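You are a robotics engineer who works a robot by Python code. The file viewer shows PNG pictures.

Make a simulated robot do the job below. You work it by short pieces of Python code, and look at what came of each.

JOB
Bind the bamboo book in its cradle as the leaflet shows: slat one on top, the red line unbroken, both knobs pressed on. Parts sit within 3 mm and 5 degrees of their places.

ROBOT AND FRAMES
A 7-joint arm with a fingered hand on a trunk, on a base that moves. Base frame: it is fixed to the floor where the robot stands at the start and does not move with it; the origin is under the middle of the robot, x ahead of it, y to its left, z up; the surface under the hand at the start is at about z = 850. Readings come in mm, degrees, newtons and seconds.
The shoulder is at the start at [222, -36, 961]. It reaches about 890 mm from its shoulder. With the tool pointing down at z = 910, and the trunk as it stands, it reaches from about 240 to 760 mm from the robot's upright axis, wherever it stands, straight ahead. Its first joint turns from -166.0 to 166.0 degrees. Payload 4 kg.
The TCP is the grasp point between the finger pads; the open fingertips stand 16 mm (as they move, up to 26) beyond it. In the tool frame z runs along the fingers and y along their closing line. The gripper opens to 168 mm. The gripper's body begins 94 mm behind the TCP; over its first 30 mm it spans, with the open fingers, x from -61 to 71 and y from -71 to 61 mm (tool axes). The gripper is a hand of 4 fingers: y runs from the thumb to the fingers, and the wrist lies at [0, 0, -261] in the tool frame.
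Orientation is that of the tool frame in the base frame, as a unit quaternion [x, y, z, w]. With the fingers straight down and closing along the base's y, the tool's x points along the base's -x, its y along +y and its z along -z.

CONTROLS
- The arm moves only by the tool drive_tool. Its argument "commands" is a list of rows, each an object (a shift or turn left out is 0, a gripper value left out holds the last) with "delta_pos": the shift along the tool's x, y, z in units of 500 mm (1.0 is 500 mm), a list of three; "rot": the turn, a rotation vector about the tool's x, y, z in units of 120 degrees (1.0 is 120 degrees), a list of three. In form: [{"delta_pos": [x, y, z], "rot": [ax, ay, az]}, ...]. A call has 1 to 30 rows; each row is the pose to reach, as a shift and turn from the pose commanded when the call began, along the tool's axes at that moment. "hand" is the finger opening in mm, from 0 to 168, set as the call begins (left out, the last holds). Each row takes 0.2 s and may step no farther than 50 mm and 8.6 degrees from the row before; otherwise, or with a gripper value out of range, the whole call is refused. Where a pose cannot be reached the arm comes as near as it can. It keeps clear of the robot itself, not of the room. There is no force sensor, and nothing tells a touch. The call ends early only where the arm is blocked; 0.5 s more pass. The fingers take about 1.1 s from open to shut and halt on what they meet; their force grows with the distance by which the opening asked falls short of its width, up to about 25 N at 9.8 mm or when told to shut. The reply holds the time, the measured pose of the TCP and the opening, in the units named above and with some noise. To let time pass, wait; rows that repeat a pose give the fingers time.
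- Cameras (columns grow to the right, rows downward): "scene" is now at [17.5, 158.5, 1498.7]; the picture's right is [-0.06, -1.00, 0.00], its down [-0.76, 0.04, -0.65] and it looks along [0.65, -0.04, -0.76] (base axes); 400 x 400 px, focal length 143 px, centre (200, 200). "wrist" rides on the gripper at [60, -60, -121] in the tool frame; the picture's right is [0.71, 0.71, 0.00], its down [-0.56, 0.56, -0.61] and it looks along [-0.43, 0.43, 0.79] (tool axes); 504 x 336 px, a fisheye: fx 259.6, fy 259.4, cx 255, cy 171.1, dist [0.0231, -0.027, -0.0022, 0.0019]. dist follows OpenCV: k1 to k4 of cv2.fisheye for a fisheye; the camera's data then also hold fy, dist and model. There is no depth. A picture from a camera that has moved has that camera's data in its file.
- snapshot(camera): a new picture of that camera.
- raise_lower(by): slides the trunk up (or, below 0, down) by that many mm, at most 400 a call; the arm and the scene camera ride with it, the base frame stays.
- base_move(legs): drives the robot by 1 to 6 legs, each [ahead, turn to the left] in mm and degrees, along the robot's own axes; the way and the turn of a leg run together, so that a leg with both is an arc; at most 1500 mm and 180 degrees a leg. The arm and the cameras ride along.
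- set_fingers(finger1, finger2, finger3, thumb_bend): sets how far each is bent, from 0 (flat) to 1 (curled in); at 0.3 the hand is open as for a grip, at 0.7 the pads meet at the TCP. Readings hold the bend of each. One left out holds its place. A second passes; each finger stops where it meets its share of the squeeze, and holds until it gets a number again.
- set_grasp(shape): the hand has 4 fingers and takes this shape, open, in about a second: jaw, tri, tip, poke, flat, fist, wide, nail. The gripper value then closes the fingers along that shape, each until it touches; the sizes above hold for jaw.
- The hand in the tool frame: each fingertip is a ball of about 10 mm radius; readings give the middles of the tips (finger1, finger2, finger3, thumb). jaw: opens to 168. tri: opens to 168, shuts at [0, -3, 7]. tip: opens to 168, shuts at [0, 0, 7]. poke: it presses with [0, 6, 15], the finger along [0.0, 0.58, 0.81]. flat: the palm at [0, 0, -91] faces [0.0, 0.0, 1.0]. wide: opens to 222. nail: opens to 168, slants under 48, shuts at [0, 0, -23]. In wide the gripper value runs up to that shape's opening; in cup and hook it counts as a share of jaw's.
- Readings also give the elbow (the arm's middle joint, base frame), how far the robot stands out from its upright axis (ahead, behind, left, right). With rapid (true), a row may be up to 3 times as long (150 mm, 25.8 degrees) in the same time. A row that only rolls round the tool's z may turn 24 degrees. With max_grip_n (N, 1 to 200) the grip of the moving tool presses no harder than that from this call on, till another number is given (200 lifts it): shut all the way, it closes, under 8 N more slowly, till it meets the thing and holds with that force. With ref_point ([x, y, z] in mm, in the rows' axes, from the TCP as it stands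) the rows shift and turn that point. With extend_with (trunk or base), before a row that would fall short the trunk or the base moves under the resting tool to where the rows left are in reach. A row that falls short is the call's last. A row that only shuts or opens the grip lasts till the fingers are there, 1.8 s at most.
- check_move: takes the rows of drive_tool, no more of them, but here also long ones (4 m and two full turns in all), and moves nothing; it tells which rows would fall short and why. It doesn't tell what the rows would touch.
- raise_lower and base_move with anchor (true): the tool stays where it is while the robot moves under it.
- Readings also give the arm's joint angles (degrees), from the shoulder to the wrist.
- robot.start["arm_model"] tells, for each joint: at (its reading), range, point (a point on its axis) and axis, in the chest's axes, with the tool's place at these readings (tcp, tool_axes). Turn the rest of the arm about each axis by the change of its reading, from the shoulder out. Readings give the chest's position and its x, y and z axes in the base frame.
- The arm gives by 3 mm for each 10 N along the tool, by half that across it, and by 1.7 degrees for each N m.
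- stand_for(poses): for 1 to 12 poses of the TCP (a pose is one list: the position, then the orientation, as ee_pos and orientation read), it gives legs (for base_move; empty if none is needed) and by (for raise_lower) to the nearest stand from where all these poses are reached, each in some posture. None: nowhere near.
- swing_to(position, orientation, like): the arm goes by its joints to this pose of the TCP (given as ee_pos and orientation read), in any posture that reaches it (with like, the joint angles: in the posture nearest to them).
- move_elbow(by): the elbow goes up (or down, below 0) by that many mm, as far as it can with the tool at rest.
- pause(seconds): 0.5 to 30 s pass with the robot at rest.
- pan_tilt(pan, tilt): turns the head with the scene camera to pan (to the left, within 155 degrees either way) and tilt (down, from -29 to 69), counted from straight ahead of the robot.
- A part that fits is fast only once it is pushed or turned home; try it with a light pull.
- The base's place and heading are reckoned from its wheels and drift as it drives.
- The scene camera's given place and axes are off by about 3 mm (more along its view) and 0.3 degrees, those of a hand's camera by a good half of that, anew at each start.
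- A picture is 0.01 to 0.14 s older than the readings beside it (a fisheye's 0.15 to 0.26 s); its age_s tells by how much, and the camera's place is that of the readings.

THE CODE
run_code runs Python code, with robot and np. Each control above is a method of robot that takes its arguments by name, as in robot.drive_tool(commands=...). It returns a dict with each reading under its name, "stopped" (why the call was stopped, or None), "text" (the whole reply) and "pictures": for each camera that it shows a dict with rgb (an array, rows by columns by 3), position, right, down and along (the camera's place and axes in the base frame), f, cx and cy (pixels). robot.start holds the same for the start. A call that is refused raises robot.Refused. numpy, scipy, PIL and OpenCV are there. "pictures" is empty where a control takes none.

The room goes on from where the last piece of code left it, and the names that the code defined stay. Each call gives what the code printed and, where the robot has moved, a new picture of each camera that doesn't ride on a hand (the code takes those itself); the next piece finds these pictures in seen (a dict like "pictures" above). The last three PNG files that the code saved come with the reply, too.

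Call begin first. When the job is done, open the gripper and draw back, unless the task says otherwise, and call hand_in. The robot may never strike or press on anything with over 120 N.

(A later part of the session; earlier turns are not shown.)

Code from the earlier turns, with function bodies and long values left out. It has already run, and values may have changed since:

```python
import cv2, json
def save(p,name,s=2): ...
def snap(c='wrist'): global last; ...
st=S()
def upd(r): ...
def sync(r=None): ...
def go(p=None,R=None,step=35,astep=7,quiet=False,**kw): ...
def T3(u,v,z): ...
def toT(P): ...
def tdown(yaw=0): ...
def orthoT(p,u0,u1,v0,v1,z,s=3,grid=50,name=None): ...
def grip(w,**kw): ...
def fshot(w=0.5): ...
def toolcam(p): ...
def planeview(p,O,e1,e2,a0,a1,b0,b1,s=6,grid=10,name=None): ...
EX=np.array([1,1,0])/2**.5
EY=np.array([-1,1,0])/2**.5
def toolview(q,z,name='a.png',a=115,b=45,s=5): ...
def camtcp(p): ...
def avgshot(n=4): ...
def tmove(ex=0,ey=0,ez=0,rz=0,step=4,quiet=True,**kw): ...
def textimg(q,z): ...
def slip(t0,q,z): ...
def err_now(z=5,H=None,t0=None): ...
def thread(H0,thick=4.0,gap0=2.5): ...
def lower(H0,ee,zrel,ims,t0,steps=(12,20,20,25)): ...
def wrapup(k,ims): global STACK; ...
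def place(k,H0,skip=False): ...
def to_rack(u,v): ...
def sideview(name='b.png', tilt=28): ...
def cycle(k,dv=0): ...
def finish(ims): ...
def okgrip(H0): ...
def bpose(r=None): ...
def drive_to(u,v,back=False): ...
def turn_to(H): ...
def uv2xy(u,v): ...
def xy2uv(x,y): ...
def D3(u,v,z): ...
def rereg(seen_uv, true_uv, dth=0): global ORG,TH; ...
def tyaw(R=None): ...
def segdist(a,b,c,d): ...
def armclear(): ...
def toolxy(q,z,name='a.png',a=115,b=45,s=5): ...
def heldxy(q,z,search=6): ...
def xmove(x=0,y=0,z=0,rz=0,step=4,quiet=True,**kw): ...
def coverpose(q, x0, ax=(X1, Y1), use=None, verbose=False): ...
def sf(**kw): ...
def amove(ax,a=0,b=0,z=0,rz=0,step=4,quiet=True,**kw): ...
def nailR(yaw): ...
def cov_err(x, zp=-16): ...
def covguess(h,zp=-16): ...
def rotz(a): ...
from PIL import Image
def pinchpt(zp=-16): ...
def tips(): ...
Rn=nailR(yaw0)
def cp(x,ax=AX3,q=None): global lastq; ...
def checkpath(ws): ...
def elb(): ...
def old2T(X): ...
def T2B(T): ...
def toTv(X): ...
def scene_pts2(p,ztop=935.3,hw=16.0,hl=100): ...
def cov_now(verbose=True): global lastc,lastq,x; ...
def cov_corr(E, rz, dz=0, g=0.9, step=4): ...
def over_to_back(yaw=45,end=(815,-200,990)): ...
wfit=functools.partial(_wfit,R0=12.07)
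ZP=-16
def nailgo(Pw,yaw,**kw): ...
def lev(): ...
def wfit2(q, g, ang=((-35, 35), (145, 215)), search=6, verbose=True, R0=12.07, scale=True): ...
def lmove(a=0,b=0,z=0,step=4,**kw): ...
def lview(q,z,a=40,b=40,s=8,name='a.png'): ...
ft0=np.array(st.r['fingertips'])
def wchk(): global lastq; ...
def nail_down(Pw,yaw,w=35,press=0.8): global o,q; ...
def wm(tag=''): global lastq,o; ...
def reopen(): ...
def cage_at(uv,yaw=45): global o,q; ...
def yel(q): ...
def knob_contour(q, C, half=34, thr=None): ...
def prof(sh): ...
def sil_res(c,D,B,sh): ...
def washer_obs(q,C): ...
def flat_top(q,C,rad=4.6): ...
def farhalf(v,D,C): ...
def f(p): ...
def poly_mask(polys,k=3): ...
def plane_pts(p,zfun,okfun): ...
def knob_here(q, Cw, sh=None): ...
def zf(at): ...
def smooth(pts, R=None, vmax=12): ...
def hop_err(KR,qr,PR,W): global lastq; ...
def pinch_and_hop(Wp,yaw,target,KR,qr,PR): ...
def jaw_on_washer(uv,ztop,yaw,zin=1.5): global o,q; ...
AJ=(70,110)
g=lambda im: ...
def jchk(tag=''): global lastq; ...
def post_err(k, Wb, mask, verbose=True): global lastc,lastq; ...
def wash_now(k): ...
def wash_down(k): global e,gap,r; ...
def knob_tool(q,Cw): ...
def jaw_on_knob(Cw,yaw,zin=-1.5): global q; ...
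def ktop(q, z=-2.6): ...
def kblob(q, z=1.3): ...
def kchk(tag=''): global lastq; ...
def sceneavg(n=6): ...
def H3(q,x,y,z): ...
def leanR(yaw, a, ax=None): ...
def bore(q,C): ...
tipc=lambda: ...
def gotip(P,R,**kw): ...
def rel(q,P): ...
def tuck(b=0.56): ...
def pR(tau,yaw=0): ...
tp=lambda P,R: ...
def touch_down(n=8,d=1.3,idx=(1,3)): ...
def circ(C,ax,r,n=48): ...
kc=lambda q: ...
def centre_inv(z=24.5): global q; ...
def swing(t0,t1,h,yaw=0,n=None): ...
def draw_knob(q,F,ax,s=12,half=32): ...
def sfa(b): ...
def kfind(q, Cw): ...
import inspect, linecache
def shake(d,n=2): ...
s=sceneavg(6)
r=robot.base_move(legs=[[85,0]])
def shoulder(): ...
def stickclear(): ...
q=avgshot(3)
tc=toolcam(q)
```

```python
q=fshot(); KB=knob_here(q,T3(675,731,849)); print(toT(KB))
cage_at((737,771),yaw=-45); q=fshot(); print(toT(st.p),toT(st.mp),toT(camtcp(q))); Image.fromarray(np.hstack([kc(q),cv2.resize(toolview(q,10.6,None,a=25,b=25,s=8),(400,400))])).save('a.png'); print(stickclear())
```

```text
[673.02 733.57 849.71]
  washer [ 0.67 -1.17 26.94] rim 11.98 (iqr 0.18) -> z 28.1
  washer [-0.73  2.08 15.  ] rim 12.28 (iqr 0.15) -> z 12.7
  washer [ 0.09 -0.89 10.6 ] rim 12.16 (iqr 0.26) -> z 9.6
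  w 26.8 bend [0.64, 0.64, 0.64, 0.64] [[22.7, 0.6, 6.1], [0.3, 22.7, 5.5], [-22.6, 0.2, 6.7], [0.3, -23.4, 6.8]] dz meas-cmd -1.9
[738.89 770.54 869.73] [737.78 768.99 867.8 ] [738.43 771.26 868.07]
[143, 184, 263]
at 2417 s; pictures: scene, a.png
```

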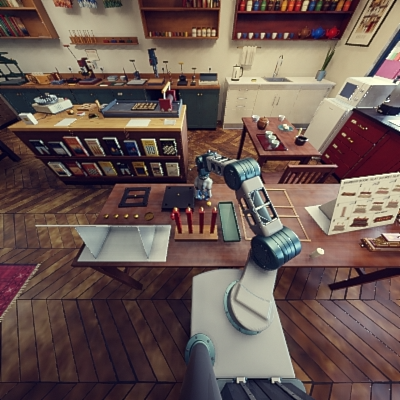

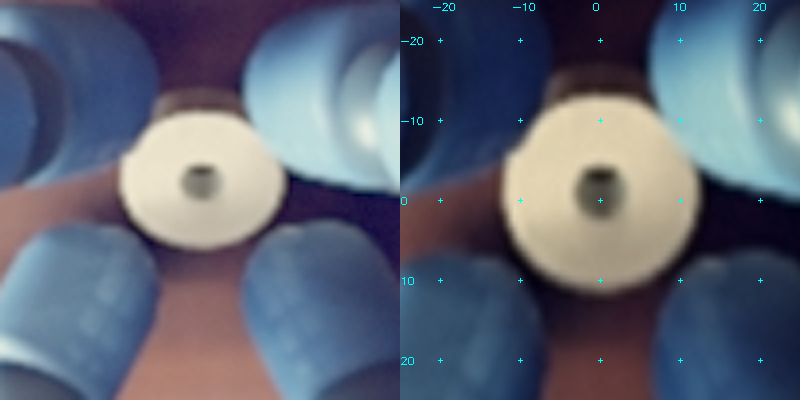

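```python
smooth([st.p+D3(0,-35,0)],vmax=6); q=fshot(); o,R,zr=wfit(q,[0,0,10.6]); tmove(o[0],o[1],0,step=2)
ims=[]
def wlook(z,tag=''):
    global q
    q=fshot(); print(tag,round(toT(st.p)[2],1),round(toT(camtcp(q))[2],1),end=''); r=wfit(q,[0,0,z],ang=AJ,search=4); tips(); ims.append(cv2.resize(toolview(q,z,None,a=22,b=22,s=7),(300,300))); return r
wlook(10.6,'caged')
grip(27,max_grip_n=200); sfa(0.64); wlook(10.6,'0.64')
sfa(0.655); wlook(10.6,'0.655')
go(st.p+[0,0,3],step=3,quiet=True); wlook(10.6,'lift')
upd(robot.pause(seconds=3)); wlook(10.6,'3 s')
Image.fromarray(np.hstack(ims)).save('a.png')
```

```text
washer [ 4.8  0.1 10.6] rim 12.11 (iqr 0.30) -> z 10.2
caged 869.7 868.4  washer [ 1.43  0.77 10.6 ] rim 12.01 (iqr 0.20) -> z 11.3
  w 26.9 bend [0.64, 0.64, 0.64, 0.64] [[22.7, 0.6, 6.1], [0.3, 22.7, 5.5], [-22.6, 0.2, 6.7], [0.3, -23.4, 6.8]] dz meas-cmd -1.5
0.64 869.7 868.4  washer [ 1.42  0.71 10.6 ] rim 12.06 (iqr 0.10) -> z 10.7
  w 16.7 bend [0.64, 0.64, 0.64, 0.64] [[21.9, 0.2, 6.4], [-0.3, 22.2, 5.7], [-21.5, -0.4, 6.5], [0.3, -23.4, 6.8]] dz meas-cmd -1.5
0.655 869.7 868.5  washer [ 0.38  0.04 10.6 ] rim 11.90 (iqr 0.10) -> z 12.5
  w 13.7 bend [0.65, 0.65, 0.65, 0.65] [[20.0, 0.0, 6.1], [0.2, 20.9, 6.5], [-20.6, 0.1, 6.7], [0.3, -20.1, 7.0]] dz meas-cmd -1.5
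lift 872.7 872.1  washer [ 0.17 -1.94 10.6 ] rim 11.53 (iqr 0.10) -> z 16.7
  w 13.6 bend [0.65, 0.65, 0.65, 0.65] [[20.0, 0.0, 6.1], [-0.1, 20.7, 6.0], [-20.6, 0.1, 6.7], [0.3, -20.1, 7.0]] dz meas-cmd -3.4
3 s 872.7 872.1  washer [ 0.22 -1.84 10.6 ] rim 11.49 (iqr 0.10) -> z 17.2
  w 13.6 bend [0.65, 0.65, 0.65, 0.65] [[20.0, 0.0, 6.1], [-0.1, 20.7, 6.0], [-20.6, 0.1, 6.7], [0.3, -20.1, 7.0]] dz meas-cmd -3.4
at 2429 s; pictures: scene, a.png
```

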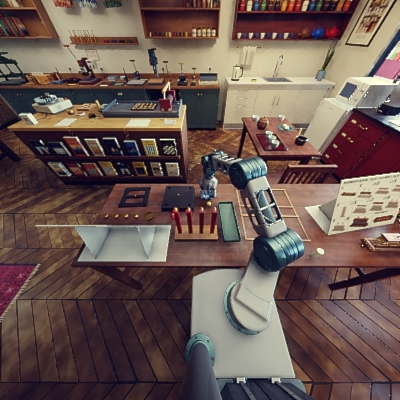

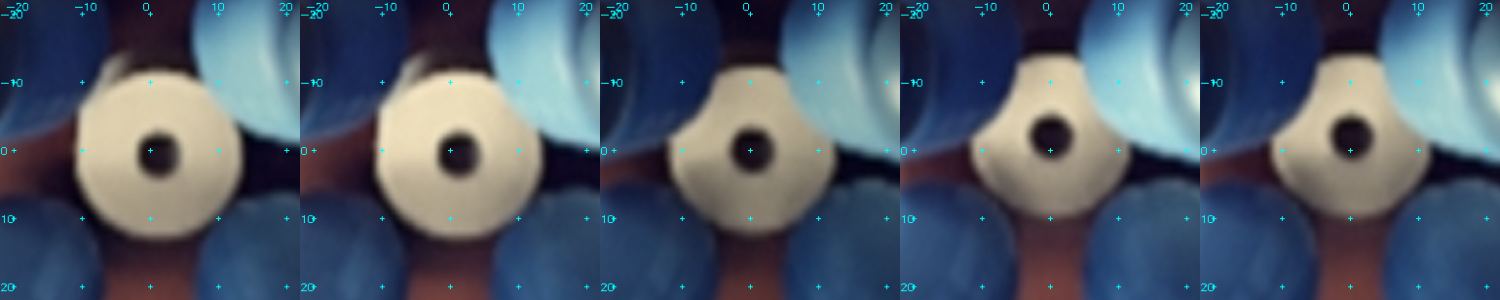

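```python
sfa(0.625); ims=[]; qs=[]
for z in (869.7,868.7,867.7,866.7,865.7):
    go(np.r_[st.p[:2],z],step=2,quiet=True); q=avgshot(2); qs.append(q); print(z,round(toT(camtcp(q))[2],1),round(st.mp[2],1),end=''); r=wfit(q,[0,0,10.6-(869.7-z)],ang=AJ,search=4); tips(); ims.append(kc(q))
    ft=np.array(st.r['fingertips'])
    if len(qs)==1: ft0=ft
    if np.abs(ft-ft0).max()>1.2: print('touch'); break
Image.fromarray(np.hstack(ims)).save('a.png')
D=[np.clip(128+4*(x['rgbf']-qs[0]['rgbf']),0,255).astype(np.uint8)[90:240,150:360] for x in qs[1:]]
Image.fromarray(cv2.resize(np.hstack(D),None,fx=2,fy=2)).save('b.png')
```

```text
869.7 868.2 868.3  washer [-0.01  1.13 10.6 ] rim 12.10 (iqr 0.19) -> z 10.2
  w 22.5 bend [0.62, 0.62, 0.62, 0.62] [[26.5, 0.6, 6.2], [0.2, 26.8, 5.9], [-25.6, 0.4, 6.6], [0.1, -27.3, 7.2]] dz meas-cmd -1.4
868.7 868.2 868.3  washer [0.12 0.22 9.6 ] rim 11.84 (iqr 0.13) -> z 12.1
  w 22.0 bend [0.62, 0.62, 0.62, 0.62] [[26.5, 0.6, 6.2], [-0.3, 25.4, 5.9], [-25.6, 0.4, 6.6], [-0.1, -26.2, 6.7]] dz meas-cmd -0.4
touch
at 2433 s; pictures: scene, a.png, b.png
```

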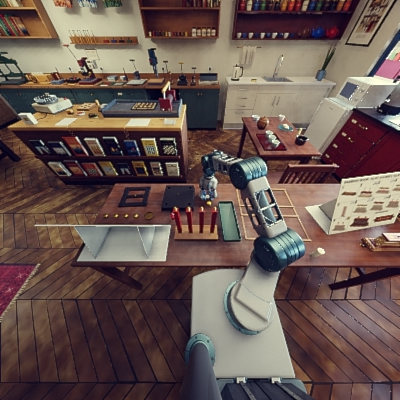

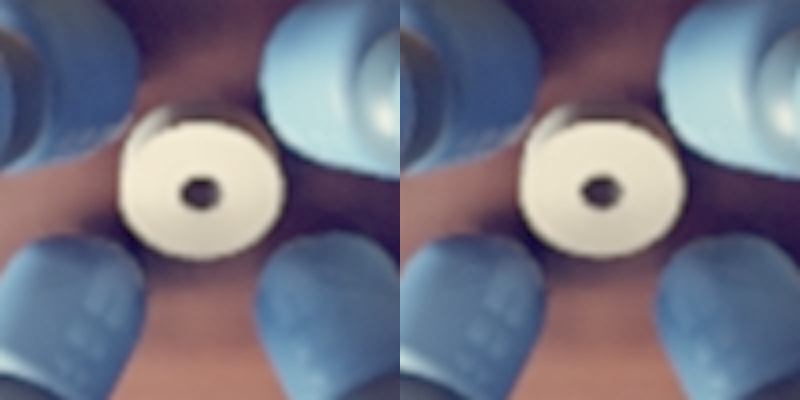

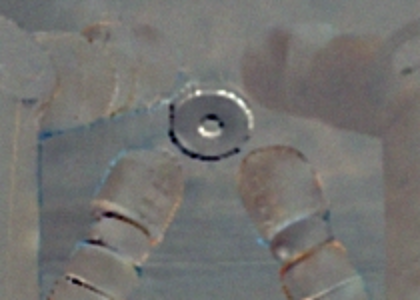

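```python
ims=[]
go(np.r_[st.p[:2],872],step=3,quiet=True); go(np.r_[st.p[:2],870.0],step=2,quiet=True); wlook(10.6,'open')
sfa(0.65); sfa(0.675); wlook(10.6,'0.675')
go(st.p+[0,0,3],step=3,quiet=True); wlook(10.6,'lift')
upd(robot.pause(seconds=3)); wlook(10.6,'3 s')
Image.fromarray(np.hstack(ims)).save('a.png')
```

```text
open 870.0 869.1  washer [ 0.16  0.3  10.6 ] rim 12.07 (iqr 0.18) -> z 10.7
  w 22.0 bend [0.62, 0.62, 0.62, 0.62] [[26.5, 0.6, 6.2], [0.1, 26.3, 7.0], [-26.2, -0.2, 6.3], [-0.1, -26.2, 6.7]] dz meas-cmd -1.3
0.675 870.0 869.9  washer [-0.08 -0.67 10.6 ] rim 12.03 (iqr 0.12) -> z 11.1
  w 14.6 bend [0.63, 0.63, 0.64, 0.67] [[23.6, 0.4, 9.0], [0.7, 21.7, 7.3], [-22.9, 0.1, 7.4], [-0.1, -17.8, 7.9]] dz meas-cmd -0.1
lift 873.0 871.9  washer [-0.37  3.98 10.6 ] rim 8.74 (iqr 0.45) -> z 60.5
  w 13.8 bend [0.65, 0.67, 0.67, 0.66] [[19.4, 0.6, 7.9], [0.2, 15.4, 6.6], [-15.0, 0.6, 6.7], [0.0, -21.4, 8.8]] dz meas-cmd -1.1
3 s 873.0 872.8  washer [ 0.07 -2.43 10.6 ] rim 13.20 (iqr 1.07) -> z -0.6
  w 6.0 bend [0.67, 0.67, 0.67, 0.68] [[15.1, -0.1, 7.1], [-0.4, 16.6, 7.0], [-16.3, 0.5, 7.3], [-0.2, -15.1, 7.2]] dz meas-cmd -0.6
at 2442 s; pictures: scene, a.png
```

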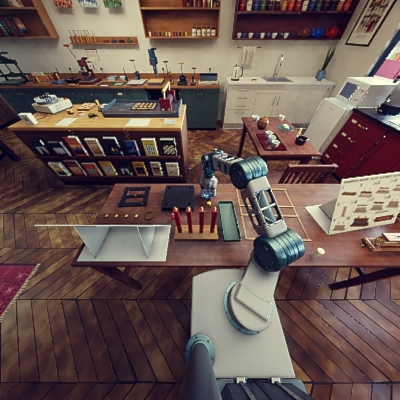

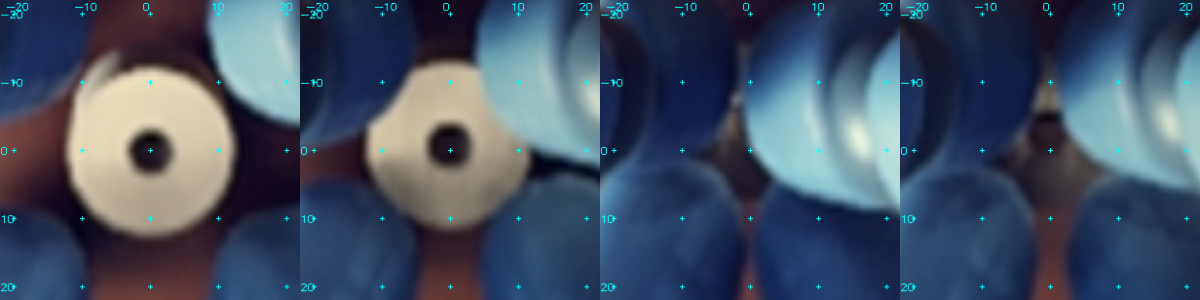

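```python
go(st.p+[0,0,4],step=3,quiet=True); sfa(0.6); grip(36,max_grip_n=15); q=fshot(); wfit(q,[0,0,18]); save(q,'a.png')
keys=[k for k,v in linecache.cache.items() if len(v)==4 and 'site-packages' not in k and 'python3' not in k]
print(len(keys),keys[-3:])
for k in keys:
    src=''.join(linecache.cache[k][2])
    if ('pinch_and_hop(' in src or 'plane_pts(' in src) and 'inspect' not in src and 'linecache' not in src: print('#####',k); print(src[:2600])
```

```text
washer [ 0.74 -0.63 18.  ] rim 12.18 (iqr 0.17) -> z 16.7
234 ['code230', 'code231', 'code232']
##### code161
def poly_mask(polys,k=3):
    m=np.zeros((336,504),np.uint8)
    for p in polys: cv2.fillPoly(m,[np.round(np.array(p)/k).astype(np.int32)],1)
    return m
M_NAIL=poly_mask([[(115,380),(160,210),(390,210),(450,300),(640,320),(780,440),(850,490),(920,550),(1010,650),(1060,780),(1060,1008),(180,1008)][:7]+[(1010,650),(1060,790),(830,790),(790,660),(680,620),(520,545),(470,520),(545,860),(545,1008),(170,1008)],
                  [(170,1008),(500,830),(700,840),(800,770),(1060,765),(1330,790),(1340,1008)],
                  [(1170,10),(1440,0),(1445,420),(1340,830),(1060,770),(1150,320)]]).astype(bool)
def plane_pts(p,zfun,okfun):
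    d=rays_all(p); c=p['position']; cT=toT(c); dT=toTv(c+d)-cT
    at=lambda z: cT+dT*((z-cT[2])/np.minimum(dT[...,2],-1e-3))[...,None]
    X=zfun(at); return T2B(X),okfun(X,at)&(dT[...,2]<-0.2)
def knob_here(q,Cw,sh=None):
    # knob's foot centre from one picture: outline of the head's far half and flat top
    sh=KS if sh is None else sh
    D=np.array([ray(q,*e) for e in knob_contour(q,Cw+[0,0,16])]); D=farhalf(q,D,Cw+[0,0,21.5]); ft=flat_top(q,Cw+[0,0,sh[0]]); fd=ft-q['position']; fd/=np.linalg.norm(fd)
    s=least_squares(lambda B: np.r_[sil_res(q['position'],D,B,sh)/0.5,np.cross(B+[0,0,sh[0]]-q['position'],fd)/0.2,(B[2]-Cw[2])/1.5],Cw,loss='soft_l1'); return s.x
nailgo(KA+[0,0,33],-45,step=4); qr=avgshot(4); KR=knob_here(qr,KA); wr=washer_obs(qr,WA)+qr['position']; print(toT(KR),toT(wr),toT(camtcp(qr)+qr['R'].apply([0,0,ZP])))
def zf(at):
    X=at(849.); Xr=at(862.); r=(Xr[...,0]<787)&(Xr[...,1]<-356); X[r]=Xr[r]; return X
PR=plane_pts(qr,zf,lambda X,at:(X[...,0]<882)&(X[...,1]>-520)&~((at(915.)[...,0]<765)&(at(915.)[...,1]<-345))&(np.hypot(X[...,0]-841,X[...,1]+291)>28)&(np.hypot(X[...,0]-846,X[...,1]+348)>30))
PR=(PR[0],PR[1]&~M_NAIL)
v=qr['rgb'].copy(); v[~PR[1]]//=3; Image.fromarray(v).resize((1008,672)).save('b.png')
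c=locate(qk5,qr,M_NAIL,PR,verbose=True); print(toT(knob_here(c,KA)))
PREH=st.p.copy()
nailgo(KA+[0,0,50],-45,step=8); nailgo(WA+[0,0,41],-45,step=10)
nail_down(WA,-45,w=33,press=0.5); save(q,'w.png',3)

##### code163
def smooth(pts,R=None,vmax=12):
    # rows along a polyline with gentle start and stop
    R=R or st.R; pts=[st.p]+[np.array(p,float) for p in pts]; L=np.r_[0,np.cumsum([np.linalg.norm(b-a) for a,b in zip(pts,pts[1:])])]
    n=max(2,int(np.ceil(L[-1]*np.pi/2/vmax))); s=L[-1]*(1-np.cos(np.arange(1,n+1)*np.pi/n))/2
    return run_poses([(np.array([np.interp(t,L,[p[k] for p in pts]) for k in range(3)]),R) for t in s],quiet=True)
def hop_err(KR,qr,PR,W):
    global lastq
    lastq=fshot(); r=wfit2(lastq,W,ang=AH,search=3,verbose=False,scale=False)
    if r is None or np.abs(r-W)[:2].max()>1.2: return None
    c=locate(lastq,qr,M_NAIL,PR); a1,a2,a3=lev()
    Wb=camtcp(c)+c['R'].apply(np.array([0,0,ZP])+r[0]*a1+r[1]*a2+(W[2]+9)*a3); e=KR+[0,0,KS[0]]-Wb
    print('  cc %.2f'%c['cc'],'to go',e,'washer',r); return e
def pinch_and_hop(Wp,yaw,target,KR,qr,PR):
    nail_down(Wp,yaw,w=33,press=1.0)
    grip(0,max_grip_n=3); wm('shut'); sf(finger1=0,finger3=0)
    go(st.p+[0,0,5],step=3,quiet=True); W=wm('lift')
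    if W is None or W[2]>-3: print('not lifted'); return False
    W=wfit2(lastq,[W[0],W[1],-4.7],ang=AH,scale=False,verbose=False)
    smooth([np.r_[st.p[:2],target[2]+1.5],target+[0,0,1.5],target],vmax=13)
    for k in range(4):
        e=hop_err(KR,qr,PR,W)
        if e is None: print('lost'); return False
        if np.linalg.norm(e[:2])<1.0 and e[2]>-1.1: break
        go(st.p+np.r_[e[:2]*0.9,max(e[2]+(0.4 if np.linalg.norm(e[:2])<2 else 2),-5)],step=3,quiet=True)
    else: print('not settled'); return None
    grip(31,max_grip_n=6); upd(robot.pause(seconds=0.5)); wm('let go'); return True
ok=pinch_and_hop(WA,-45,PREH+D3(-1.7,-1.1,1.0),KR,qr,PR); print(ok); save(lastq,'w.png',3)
at 2446 s; pictures: scene, a.png
```

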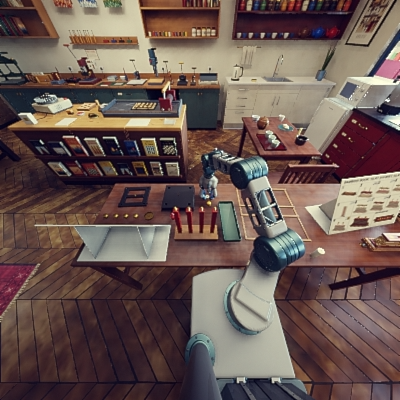

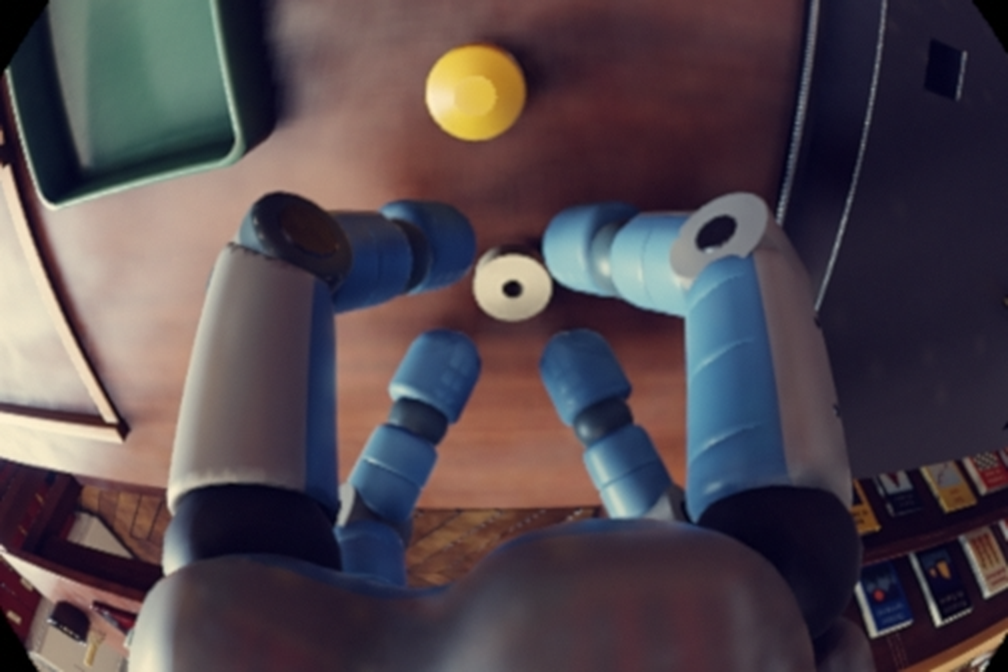

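```python
go(st.p+[0,0,45],step=12,quiet=True); grip(44,max_grip_n=20)
o=jaw_on_knob(KB,-45,zin=-0.7); tips(); print(stickclear())
def ktop(q,z=-0.7):
    tc=toolcam(q); P=flat_top(tc,np.array([0,0,z])); return np.array([P@EX,P@EY,z])
ims=[]
def klook(tag='',z=-0.7):
    global q
    q=fshot(); ims.append(kc(q))
    try: kt=ktop(q,z)
    except Exception as e: kt=None
    print(tag,np.round(toT(st.p),1),'top',kt,end=''); tips(); return kt
grip(36,max_grip_n=200); sfa(0.632); klook('0.632'); sfa(0.658); klook('0.658')
go(st.p+[0,0,4],step=2,quiet=True); klook('lift'); upd(robot.pause(seconds=5)); klook('5 s')
Image.fromarray(np.hstack(ims)).save('a.png')
```

```text
knob top in tool [-2.36  0.04 39.11] foot [674.83 732.85 849.26]
  knob top in tool [ 0.95  0.68 17.48] foot [673.94 733.56 848.99]
  knob top in tool [-0.69  1.7   7.16] foot [674.29 732.88 848.71]
  knob top in tool [ 0.58 -0.83 -0.81] foot [674.63 732.28 848.59]
  knob top in tool [ 0.25 -0.25 -0.77] foot [674.73 732.26 848.34]
  w 44.7 bend [0.59, 0.6, 0.6, 0.59] [[31.7, -0.1, 6.4], [-0.5, 30.9, 5.6], [-30.9, -0.1, 7.4], [-0.1, -32.2, 5.8]] dz meas-cmd -1.5
[173, 178, 199]
0.632 [675.1 732.8 874.1] top [-1.13 -1.98 -0.7 ]  w 19.3 bend [0.63, 0.63, 0.63, 0.63] [[24.3, 0.3, 7.8], [0.4, 24.7, 6.3], [-23.9, -1.0, 6.7], [-0.1, -23.4, 7.4]] dz meas-cmd -1.5
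0.658 [675.1 732.8 874.1] top [ 0.14 -0.71 -0.7 ]  w 13.0 bend [0.65, 0.65, 0.65, 0.65] [[21.2, -0.3, 6.7], [-0.3, 20.7, 6.1], [-20.2, 0.4, 7.9], [0.3, -18.7, 6.2]] dz meas-cmd -1.6
lift [675.1 732.8 878.1] top [-5.09  0.   -0.7 ]  w 9.8 bend [0.65, 0.62, 0.65, 0.66] [[19.1, -0.3, 6.8], [-0.6, 25.7, 7.2], [-19.7, -0.7, 7.0], [1.4, -15.0, 5.7]] dz meas-cmd -1.8
5 s [675.1 732.8 878.1] top [ 1.7  -1.98 -0.7 ]  w 12.5 bend [0.65, 0.64, 0.65, 0.66] [[19.1, -0.3, 6.8], [-0.1, 22.0, 7.0], [-21.8, -0.1, 6.4], [0.5, -18.4, 5.8]] dz meas-cmd -1.8
at 2467 s; pictures: scene, a.png
```

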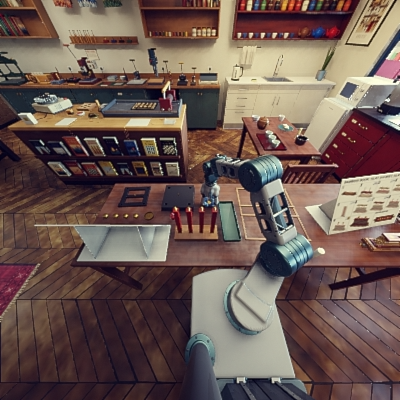

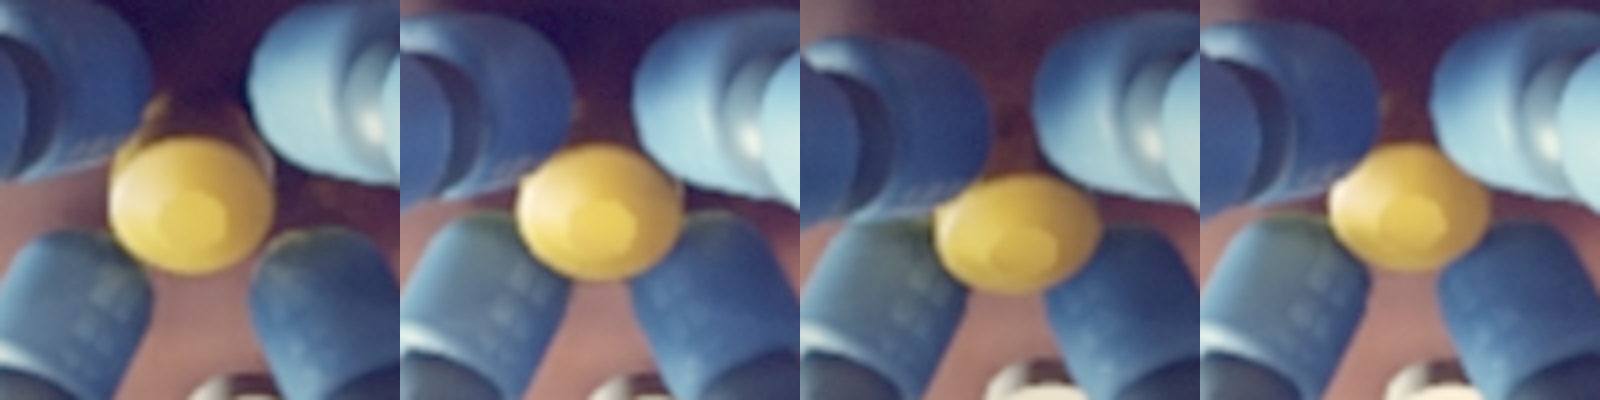

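```python
sfa(0.62); go(st.p+[0,0,-4],step=2,quiet=True); q=fshot(); o,KB=knob_tool(q,KB)
if np.abs(o[:2]).max()>0.8 or abs(o[2]+1.5)>0.8: tmove(o[0],o[1],o[2]+1.5,step=2); q=fshot(); o,KB=knob_tool(q,KB)
print(q['reply'].keys())
def series(n=6,tag=''):
    fr=[]
    for i in range(n):
        upd(robot.pause(seconds=0.5)); p=snap(); fr.append(cv2.resize(kc(p),(200,200),interpolation=cv2.INTER_AREA)); ft=np.array(st.r['fingertips'])
        print(tag,st.r['width'],st.r['bend'],'r',np.round([ft[0,0],ft[1,1],-ft[2,0],-ft[3,1]],1),'z',ft[:,2])
    return np.hstack(fr)
rows=[]
sfa(0.635); sfa(0.648); rows.append(series(3,'0.648')); go(st.p+[0,0,3],step=1.5,quiet=True); rows[-1]=np.hstack([rows[-1],series(5,'lifted')])
Image.fromarray(np.vstack(rows)).save('a.png')
```

```text
knob top in tool [ 1.22  0.27 -1.43] foot [674.24 733.74 849.01]
  knob top in tool [-0.46 -0.22 -1.89] foot [673.74 733.58 849.47]
dict_keys(['stopped', 'text', 'taken'])
0.648 16.7 [0.64, 0.64, 0.64, 0.64] r [22.6 23.1 22.5 21.5] z [6.6 5.6 7.4 7.3]
0.648 16.7 [0.64, 0.64, 0.64, 0.64] r [22.6 23.1 22.5 21.5] z [6.6 5.6 7.4 7.3]
0.648 16.7 [0.64, 0.64, 0.64, 0.64] r [22.6 23.1 22.5 21.5] z [6.6 5.6 7.4 7.3]
lifted 16.7 [0.64, 0.64, 0.64, 0.64] r [22.6 23.1 22.5 21.5] z [6.6 5.6 7.4 7.3]
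lifted 16.7 [0.64, 0.64, 0.64, 0.64] r [22.6 23.1 22.5 21.5] z [6.6 5.6 7.4 7.3]
lifted 16.7 [0.64, 0.64, 0.64, 0.64] r [22.6 23.1 22.5 21.5] z [6.6 5.6 7.4 7.3]
lifted 16.7 [0.64, 0.64, 0.64, 0.64] r [22.6 23.1 22.5 21.5] z [6.6 5.6 7.4 7.3]
lifted 16.7 [0.64, 0.64, 0.64, 0.64] r [22.6 23.1 22.5 21.5] z [6.6 5.6 7.4 7.3]
at 2477 s; pictures: scene, a.png
```

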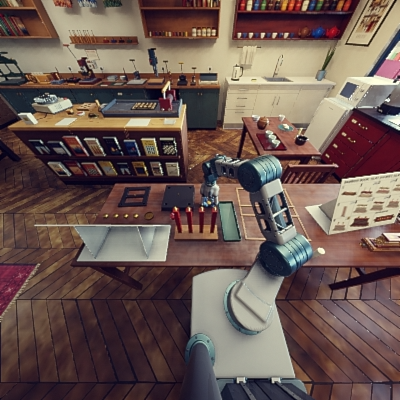

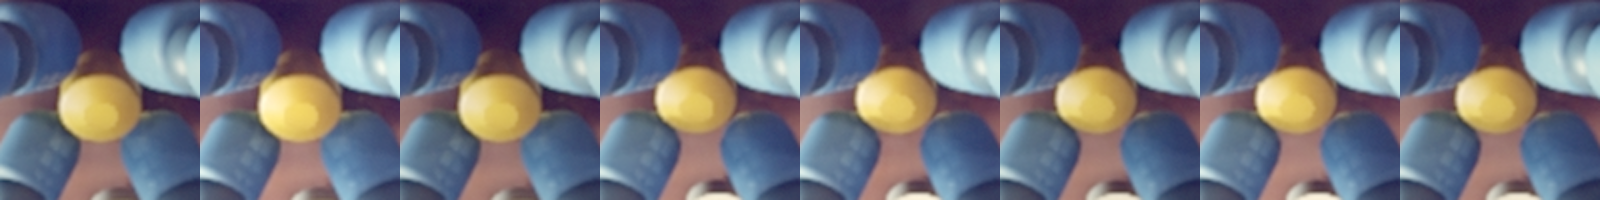

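```python
rows=[]
go(st.p+[0,0,-3],step=1.5,quiet=True); sfa(0.654); a=series(3,'0.654'); go(st.p+[0,0,3],step=1.5,quiet=True); rows.append(np.hstack([a,series(5,'lifted')]))
Image.fromarray(np.vstack(rows)).save('a.png')
```

```text
0.654 13.6 [0.65, 0.65, 0.65, 0.64] r [20.  20.  19.5 20.2] z [6.6 5.3 7.3 6. ]
0.654 14.1 [0.65, 0.64, 0.65, 0.66] r [21.1 19.2 20.7 19.7] z [6.6 8.4 5.6 7.4]
0.654 12.8 [0.65, 0.64, 0.65, 0.63] r [19.8 21.5 21.3 18.3] z [6.8 7.8 6.9 4.5]
lifted 12.8 [0.65, 0.64, 0.65, 0.65] r [19.7 23.2 20.3 18.6] z [7.2 7.1 6.5 6.7]
lifted 13.8 [0.65, 0.65, 0.65, 0.65] r [19.7 20.2 20.3 21.6] z [7.2 7.  6.9 7.4]
lifted 12.8 [0.65, 0.64, 0.65, 0.65] r [20.5 20.9 19.8 18.5] z [5.8 6.9 7.1 5.7]
lifted 15.3 [0.65, 0.66, 0.65, 0.65] r [18.6 18.6 19.8 22.2] z [7.2 5.9 6.1 7.5]
lifted 11.1 [0.65, 0.63, 0.65, 0.65] r [18.6 23.3 21.3 17.2] z [7.2 6.3 6.7 5.2]
at 2484 s; pictures: scene, a.png
```

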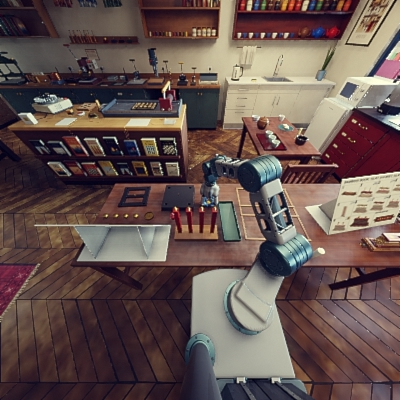

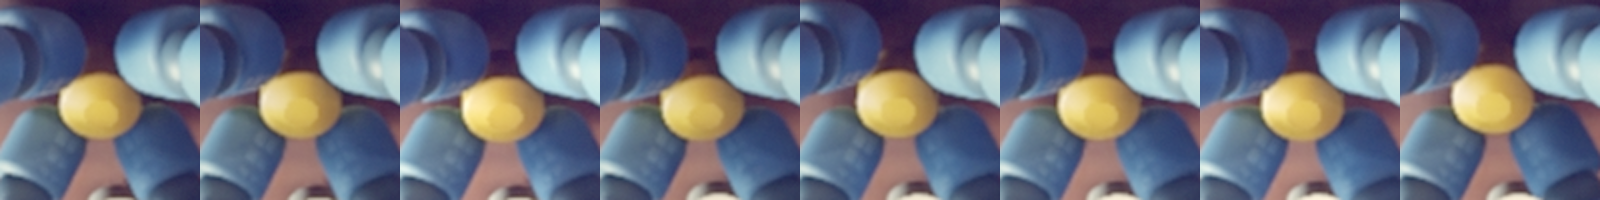

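```python
go(st.p+[0,0,-3],step=1.5,quiet=True); sfa(0.615); q=fshot(); o,KB=knob_tool(q,KB)
for k in range(3):
    if np.abs(o[:2]).max()<0.8 and abs(o[2]+5.0)<0.5: break
    tmove(o[0]*.8,o[1]*.8,(o[2]+5.0)*0.85,step=2); q=fshot(); o,KB=knob_tool(q,KB)
print(toT(st.p),toT(st.mp)); tips()
sfa(0.635); tips(); sfa(0.665); a=series(3,'0.665'); go(st.p+[0,0,3],step=1.5,quiet=True); b=series(5,'lifted')
Image.fromarray(np.hstack([a,b])).save('a.png')
```

```text
knob top in tool [ 0.03 -0.88 -1.46] foot [673.18 735.52 848.84]
  knob top in tool [ 0.95  1.04 -4.1 ] foot [675.48 736.1  848.77]
  knob top in tool [ 0.76 -0.68 -5.99] foot [674.65 734.67 849.16]
  knob top in tool [-0.25 -0.69 -4.75] foot [674.58 735.89 849.43]
[674.93 735.37 871.08] [673.45 735.05 870.4 ]
  w 25.2 bend [0.61, 0.61, 0.61, 0.61] [[27.7, 0.0, 7.7], [0.7, 28.3, 6.8], [-28.6, 0.3, 6.4], [0.6, -28.8, 7.2]] dz meas-cmd -0.7
  w 19.1 bend [0.63, 0.63, 0.63, 0.64] [[24.2, 0.3, 7.4], [0.7, 25.4, 6.8], [-24.1, 0.2, 6.7], [0.6, -23.9, 6.8]] dz meas-cmd -0.7
0.665 11.4 [0.65, 0.65, 0.65, 0.66] r [18.8 18.1 18.8 17.7] z [7.6 6.9 6.6 6.7]
0.665 11.4 [0.65, 0.65, 0.65, 0.66] r [18.8 18.1 18.8 17.7] z [7.6 6.9 6.6 6.7]
0.665 11.4 [0.65, 0.65, 0.65, 0.66] r [18.8 18.1 18.8 17.7] z [7.6 6.9 6.6 6.7]
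lifted 11.4 [0.65, 0.65, 0.65, 0.66] r [18.8 18.1 18.8 17.7] z [7.6 6.9 6.6 6.7]
lifted 11.4 [0.65, 0.65, 0.65, 0.66] r [18.8 18.1 18.8 17.7] z [7.6 6.9 6.6 6.7]
lifted 11.4 [0.65, 0.65, 0.65, 0.66] r [18.8 18.1 18.8 17.7] z [7.6 6.9 6.6 6.7]
lifted 11.4 [0.65, 0.65, 0.65, 0.66] r [18.8 18.1 18.8 17.7] z [7.6 6.9 6.6 6.7]
lifted 11.4 [0.65, 0.65, 0.65, 0.66] r [18.8 18.1 18.8 17.7] z [7.6 6.9 6.6 6.7]
at 2497 s; pictures: scene, a.png
```

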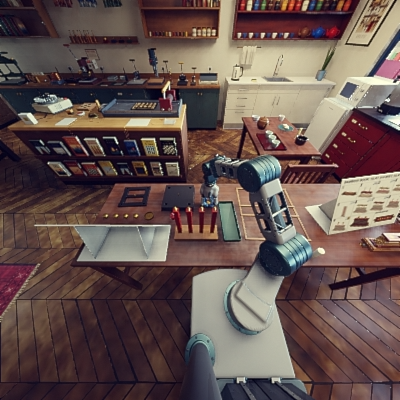

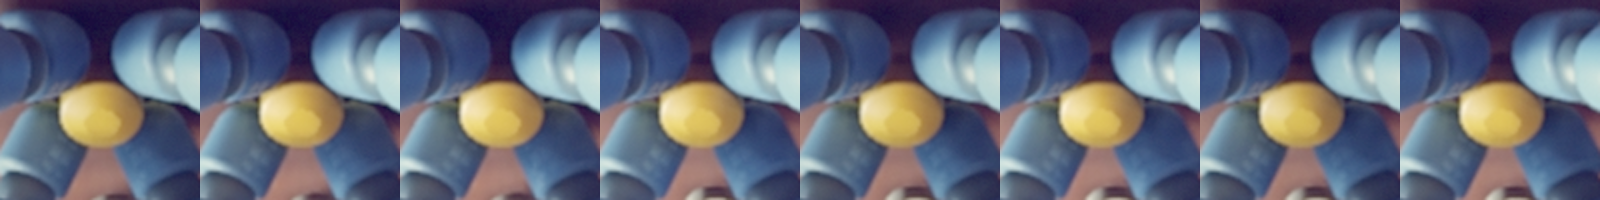

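```python
ims=[]
smooth([st.p+[0,0,16],T3(833,632,890),T3(833,632,879)],vmax=12); klook('there',-5); print(toT(st.mp),toT(camtcp(q)),stickclear())
Image.fromarray(np.hstack(ims)).save('a.png'); save(q,'b.png'); orthoT(q,760,900,560,760,849,s=4,grid=20,name='c.png');
```

```text
there [833. 632. 879.] top [ 0.57 -0.42 -5.  ]  w 11.4 bend [0.65, 0.65, 0.65, 0.66] [[18.8, -0.1, 7.6], [0.0, 18.1, 6.9], [-18.8, 0.2, 6.6], [0.2, -17.7, 6.7]] dz meas-cmd -1.7
[832.89 631.71 877.3 ] [833.29 632.62 877.67] [149, 210, 369]
at 2503 s; pictures: scene, a.png, b.png, c.png
```

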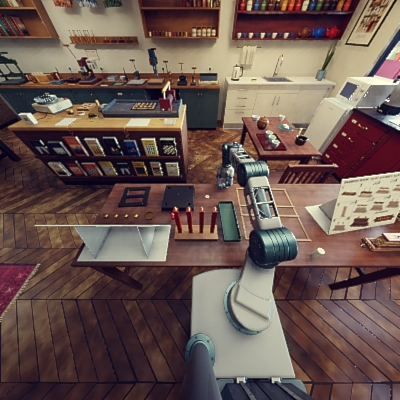

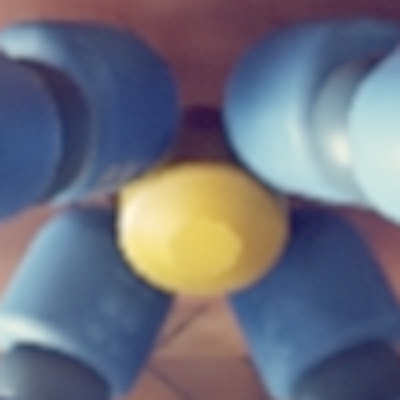

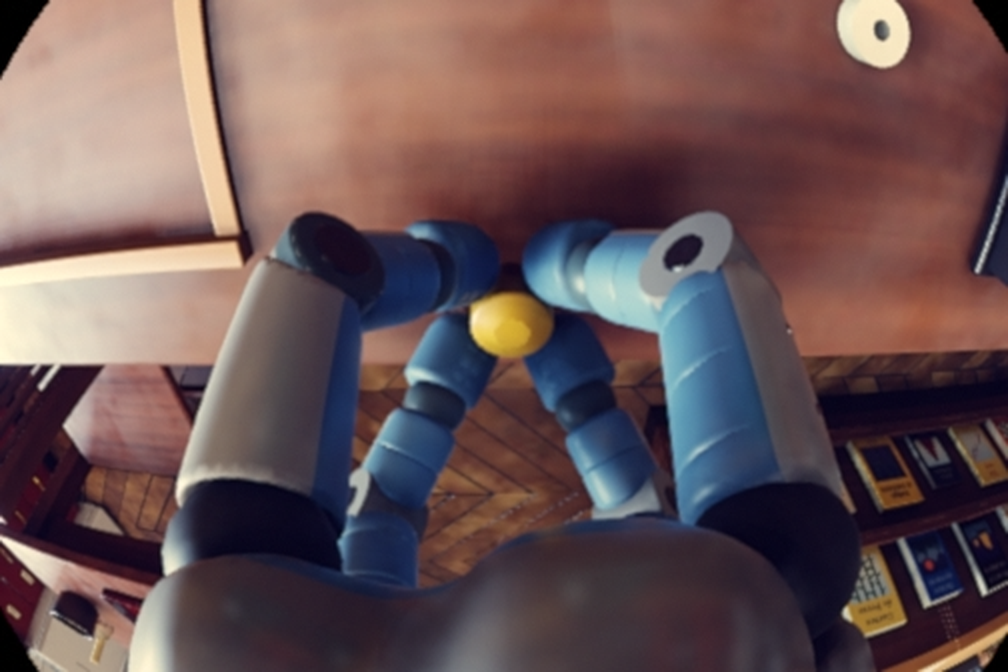

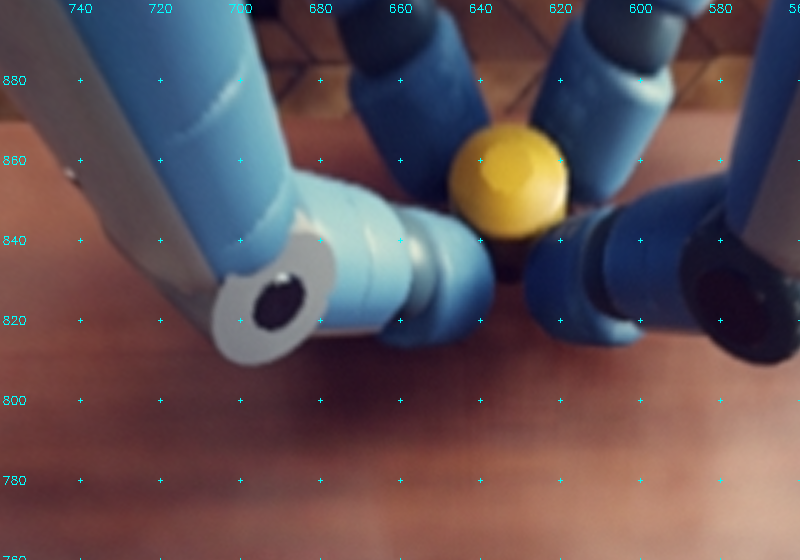

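```python
ims=[]
go(st.p+[0,0,-6.6],step=2,quiet=True); klook('down',-5); sfa(0.645); klook('0.645',-5); sfa(0.61); q=fshot(); ims.append(kc(q)); o,KB=knob_tool(q,T3(833,632,849))
smooth([st.p+[0,0,45]],vmax=10); q=fshot(); o,KB=knob_tool(q,KB); ims.append(kc(q))
Image.fromarray(np.hstack(ims)).save('a.png')
```

```text
down [833.  632.  872.4] top [ 0.57 -0.42 -5.  ]  w 11.4 bend [0.65, 0.65, 0.65, 0.66] [[18.8, -0.1, 7.6], [0.0, 18.1, 6.9], [-18.8, 0.2, 6.6], [0.2, -17.7, 6.7]] dz meas-cmd 0.2
0.645 [833.  632.  872.4] top [-4.74  0.35 -5.  ]  w 16.4 bend [0.64, 0.64, 0.64, 0.64] [[22.0, 0.1, 7.0], [0.3, 23.1, 7.3], [-22.9, -0.3, 6.7], [-0.8, -22.2, 6.9]] dz meas-cmd 0.2
  knob top in tool [ 0.13 -0.06 -2.37] foot [831.27 629.83 848.75]
  knob top in tool [-0.73 -0.05 40.13] foot [831.51 630.74 848.88]
at 2510 s; pictures: scene, a.png
```

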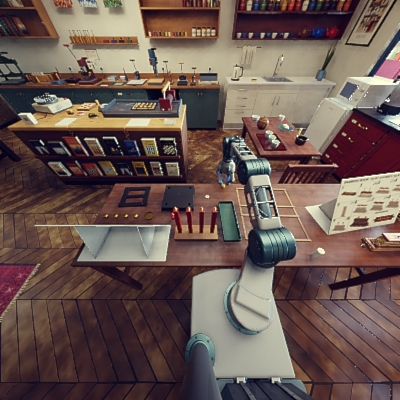

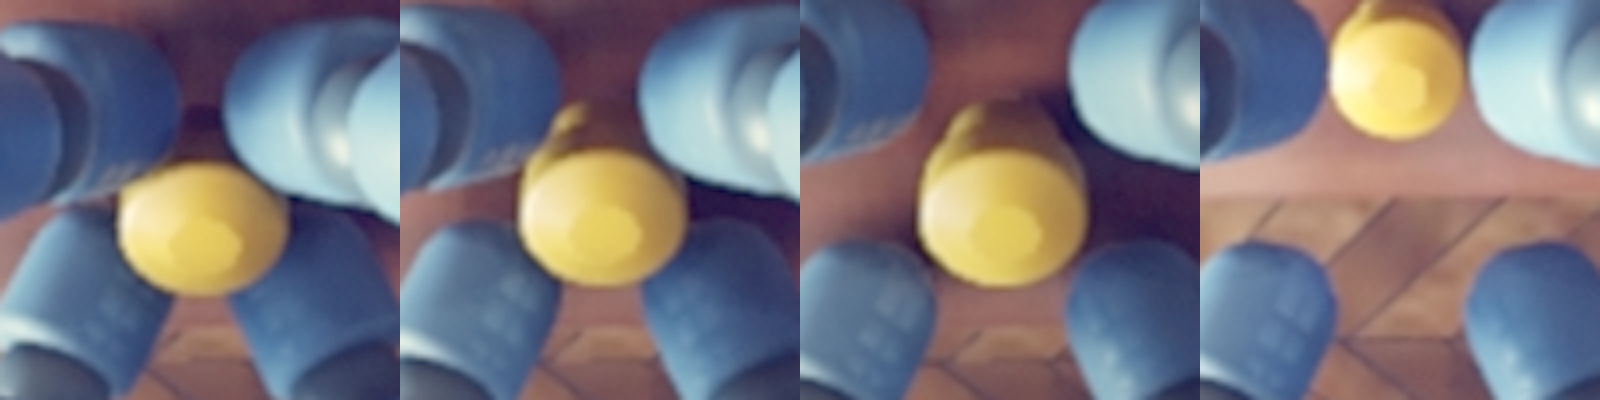

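```python
grip(40,max_grip_n=15); go(T3(738,736,915),step=20,quiet=True)
cage_at((738,736),yaw=-45); print(toT(st.p),toT(st.mp))
ims=[]
for t in (T3(785,712,0),T3(833,686,0)):
    smooth([np.r_[t[:2],st.p[2]]],vmax=7); q=fshot(); r=wfit(q,[0,-2,10.6]); print(toT(st.p),toT(st.mp)); tips(); ims.append(kc(q))
    if r is None or np.linalg.norm(r[0][:2])>8: break
Image.fromarray(np.hstack(ims)).save('a.png')
```

```text
washer [ 6.7   0.43 24.9 ] rim 12.05 (iqr 0.18) -> z 25.2
  washer [ 0.46  0.56 15.  ] rim 12.21 (iqr 0.21) -> z 13.4
  washer [-0.48 -1.63 10.6 ] rim 12.11 (iqr 0.19) -> z 10.2
  w 28.4 bend [0.63, 0.64, 0.64, 0.63] [[23.4, -0.7, 7.7], [0.0, 23.2, 5.2], [-22.8, -0.4, 5.1], [0.2, -22.7, 6.5]] dz meas-cmd -1.4
[738.1  742.52 869.88] [738.31 741.42 868.5 ]
  washer [ 0.59 -5.1  10.6 ] rim 11.97 (iqr 0.27) -> z 11.6
[785.   712.   869.88] [785.2  711.05 869.6 ]
  w 28.4 bend [0.63, 0.64, 0.64, 0.63] [[23.4, -0.7, 7.7], [0.0, 23.2, 5.2], [-22.8, -0.4, 5.1], [0.2, -22.7, 6.5]] dz meas-cmd -0.3
  washer [ 0.09 -9.09 10.6 ] rim 11.95 (iqr 2.87) -> z 11.9
[833.   686.   869.88] [833.33 685.94 870.8 ]
  w 28.6 bend [0.63, 0.64, 0.64, 0.63] [[23.4, -0.7, 7.7], [0.0, 23.2, 5.2], [-22.8, -0.4, 5.1], [0.2, -22.7, 6.5]] dz meas-cmd 0.9
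at 2526 s; pictures: scene, a.png
```

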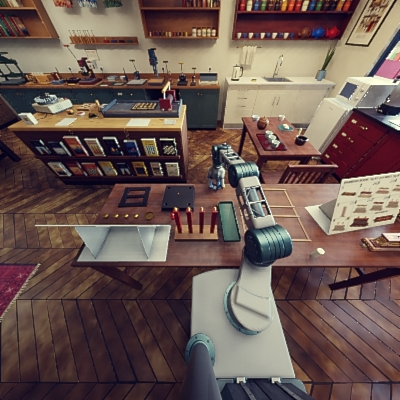

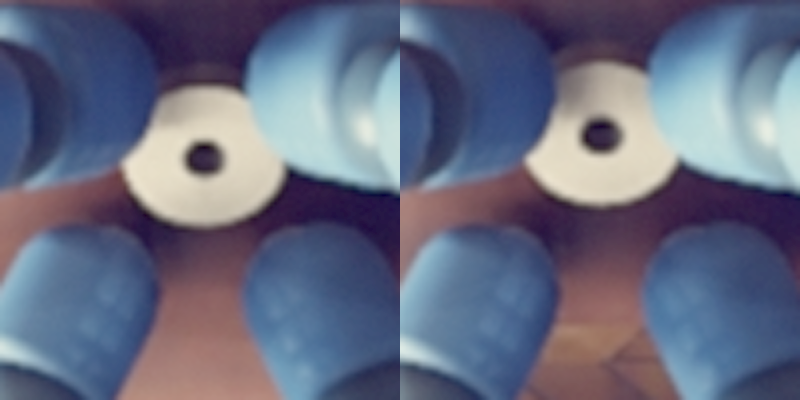

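```python
go(st.p+D3(8,0,-1.2),step=3,quiet=True); q=fshot(); r=wfit(q,[0,-7,10.6])
tmove(0,-5,0,step=3); grip(38,max_grip_n=15); go(st.p+[0,0,20],step=6,quiet=True); q=avgshot(2)
w=washer_obs(q,T3(833,686,858)); WBp=w+q['position']; print(toT(WBp))
go(T3(832,660,975),step=15,quiet=True)
upd(robot.set_grasp(shape='nail')); grip(33,max_grip_n=15); tips()
checkpath([(KB+[0,0,33]-nailR(-45).apply([0,0,ZP]),nailR(-45)),(T3(833,686,853)-nailR(-45).apply([0,0,ZP]),nailR(-45))])
nailgo(KB+[0,0,90],-45,step=10,astep=3); q=avgshot(2); save(q,'a.png'); print(st.r['joint angles'],stickclear())
Rn=nailR(-45)
for nm,P in(('knob',KB+[0,0,33]),('washer',T3(833,686,853))):
    print(nm,[np.round(toT(P+Rn.apply(np.array(t)-[0,0,ZP]))) for t in st.r['fingertips']])
```

```text
washer [ 0.28 -8.23 10.6 ] rim 12.09 (iqr 2.52) -> z 10.3
[833.33 687.35 858.54]
  w 34.7 bend [0.06, 0.69, 0.05, 0.45] [[122.9, -0.1, -13.0], [-0.2, 25.6, -24.4], [-124.0, -0.1, -12.6], [-0.4, -26.2, -24.0]] dz meas-cmd 0.7
would fall short: row 1 (row 1: the arm can't take that pose from this posture; short by 12.0 mm and 1.0 degrees; another posture of the arm reaches the last pose; with extend_with the robot looks for a place from which the rows are in reach)
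fingertips at the last pose, as now bent (base frame): [[966.0, 644.0, 870.0], [1056.0, 555.0, 861.0], [1099.0, 440.0, 827.0], [1012.0, 526.0, 861.0]]
!! t 2536.7 uvz [829.8 645.2 949. ] err [ 0.2 12.4 25.9] rot err [-4.6 -2.9  0. ] w 33.7 chest z 1099.9 stop None
t: 2536.7
ee_pos: [1021.2, 502.6, 949.0]
orientation: [0.475, 0.879, 0.018, -0.035]
width: 33.7
shape: nail
bend: [0.05, 0.69, 0.04, 0.45]
fingertips: [[124.1, 0.6, -13.1], [-0.2, 25.6, -24.4], [-124.8, 0.8, -12.7], [-0.7, -25.9, -23.5]]
joint angles: [-1.4, 6.0, 57.0, 41.3, -32.5, 84.4, -16.3]
elbow: [756.8, 521.7, 1215.4]
out of reach, approached as far as the arm can: row 4 (row 4: the arm can't take that pose from this posture; short by 9.0 mm and 2.0 degrees)
joints allow a turn about the tool's z of: [190.0, -160.0]
trunk travel left (down, up): [-586.0, 4.0]
robot x, y, heading: [299.5, 622.2, -10.7]
stands out: [832.0, 262.0, 267.0, 267.0]
chest position: [300.6, 621.5, 1099.9]
chest axes: [[0.9824, -0.1868, -0.0002], [0.1868, 0.9824, -0.0003], [0.0002, 0.0002, 1.0]]
head pan, tilt: [0.0, 49.9]
Traceback (most recent call last):
  File "code241", line 7, in <module>
    nailgo(KB+[0,0,90],-45,step=10,astep=3); q=avgshot(2); save(q,'a.png'); print(st.r['joint angles'],stickclear())
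    ~~~~~~^^^^^^^^^^^^^^^^^^^^^^^^^^^^^^^^^
  File "code145", line 4, in nailgo
    Rn=nailR(yaw); return go(Pw-Rn.apply([0,0,ZP]),Rn,quiet=True,**kw)
                          ~~^^^^^^^^^^^^^^^^^^^^^^^^^^^^^^^^^^^^^^^^^^
  File "code3", line 42, in go
    return run_poses(path(st.p,st.R,p,R,step,astep),quiet=quiet,**kw)
  File "code27", line 13, in run_poses
    brief(r,'!!'); print(r['text']); sync(); raise RuntimeError('move stopped')
                                             ^^^^^^^^^^^^^^^^^^^^^^^^^^^^^^^^^^
RuntimeError: move stopped
at 2537 s; pictures: scene
```

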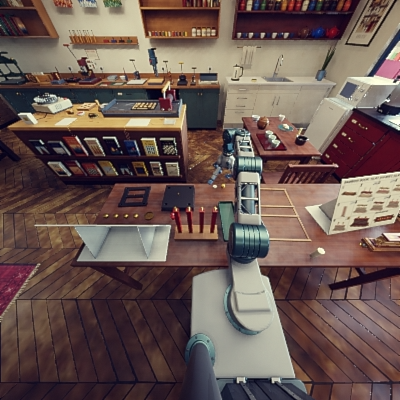

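```python
AM=robot.start['arm_model']; print(AM if not isinstance(AM,dict) else {k:v for k,v in AM.items()})
def pose7(P,R): return list(map(float,P))+list(map(float,R.as_quat()))
Rn=nailR(-45); PS=[pose7(P-Rn.apply([0,0,ZP]),Rn) for P in (KB+[0,0,33],KB+[0,0,70],T3(833,687,853),T3(833,687,900))]
print(robot.stand_for(poses=PS)['text'])
checkpath([(T3(833,687,900)-Rn.apply([0,0,ZP]),Rn),(T3(833,687,853)-Rn.apply([0,0,ZP]),Rn),(KB+[0,0,33]-Rn.apply([0,0,ZP]),Rn)])
```

```text
{'at': [12.36, -20.75, -15.7, 94.36, -0.01, 101.35, -81.61], 'range': [[-164.0, 164.0], [-135.0, 135.0], [-84.0, 118.0], [2.0, 147.0], [-84.0, 84.0], [-115.0, 115.0], [-172.0, 172.0]], 'point': [[60.0, 0.0, -159.7], [222.1, -35.6, -79.7], [222.1, -35.6, 0.1], [186.1, -40.9, 262.3], [384.3, -11.7, 339.1], [457.0, -0.9, 353.9], [457.0, -0.9, 283.9]], 'axis': [[0.0, 0.0, -1.0], [0.0, 0.0, -1.0], [-0.1459, 0.9893, 0.0], [-0.1459, 0.9893, 0.0], [0.1947, 0.0288, -0.9804], [-0.1461, 0.9893, 0.0], [0.0, 0.0, -1.0]], 'slides': [False, False, False, False, False, False, False], 'tcp': [456.9, -0.9, 93.1], 'tool_axes': [[-1.0, -0.0001, 0.0], [-0.0001, 1.0, 0.0], [0.0, 0.0, -1.0]]}
legs: [[150.0, 0.0]]
by: -200.0
would fall short: row 1, 2 (row 1: the arm can't take that pose from this posture; short by 58.0 mm and 5.0 degrees; the last pose is in reach with the trunk moved by -50.0 mm; with extend_with the robot looks for a place from which the rows are in reach)
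fingertips at the last pose, as now bent (base frame): [[952.0, 590.0, 901.0], [1042.0, 500.0, 889.0], [1086.0, 385.0, 856.0], [998.0, 472.0, 888.0]]
at 2537 s; pictures: scene
```

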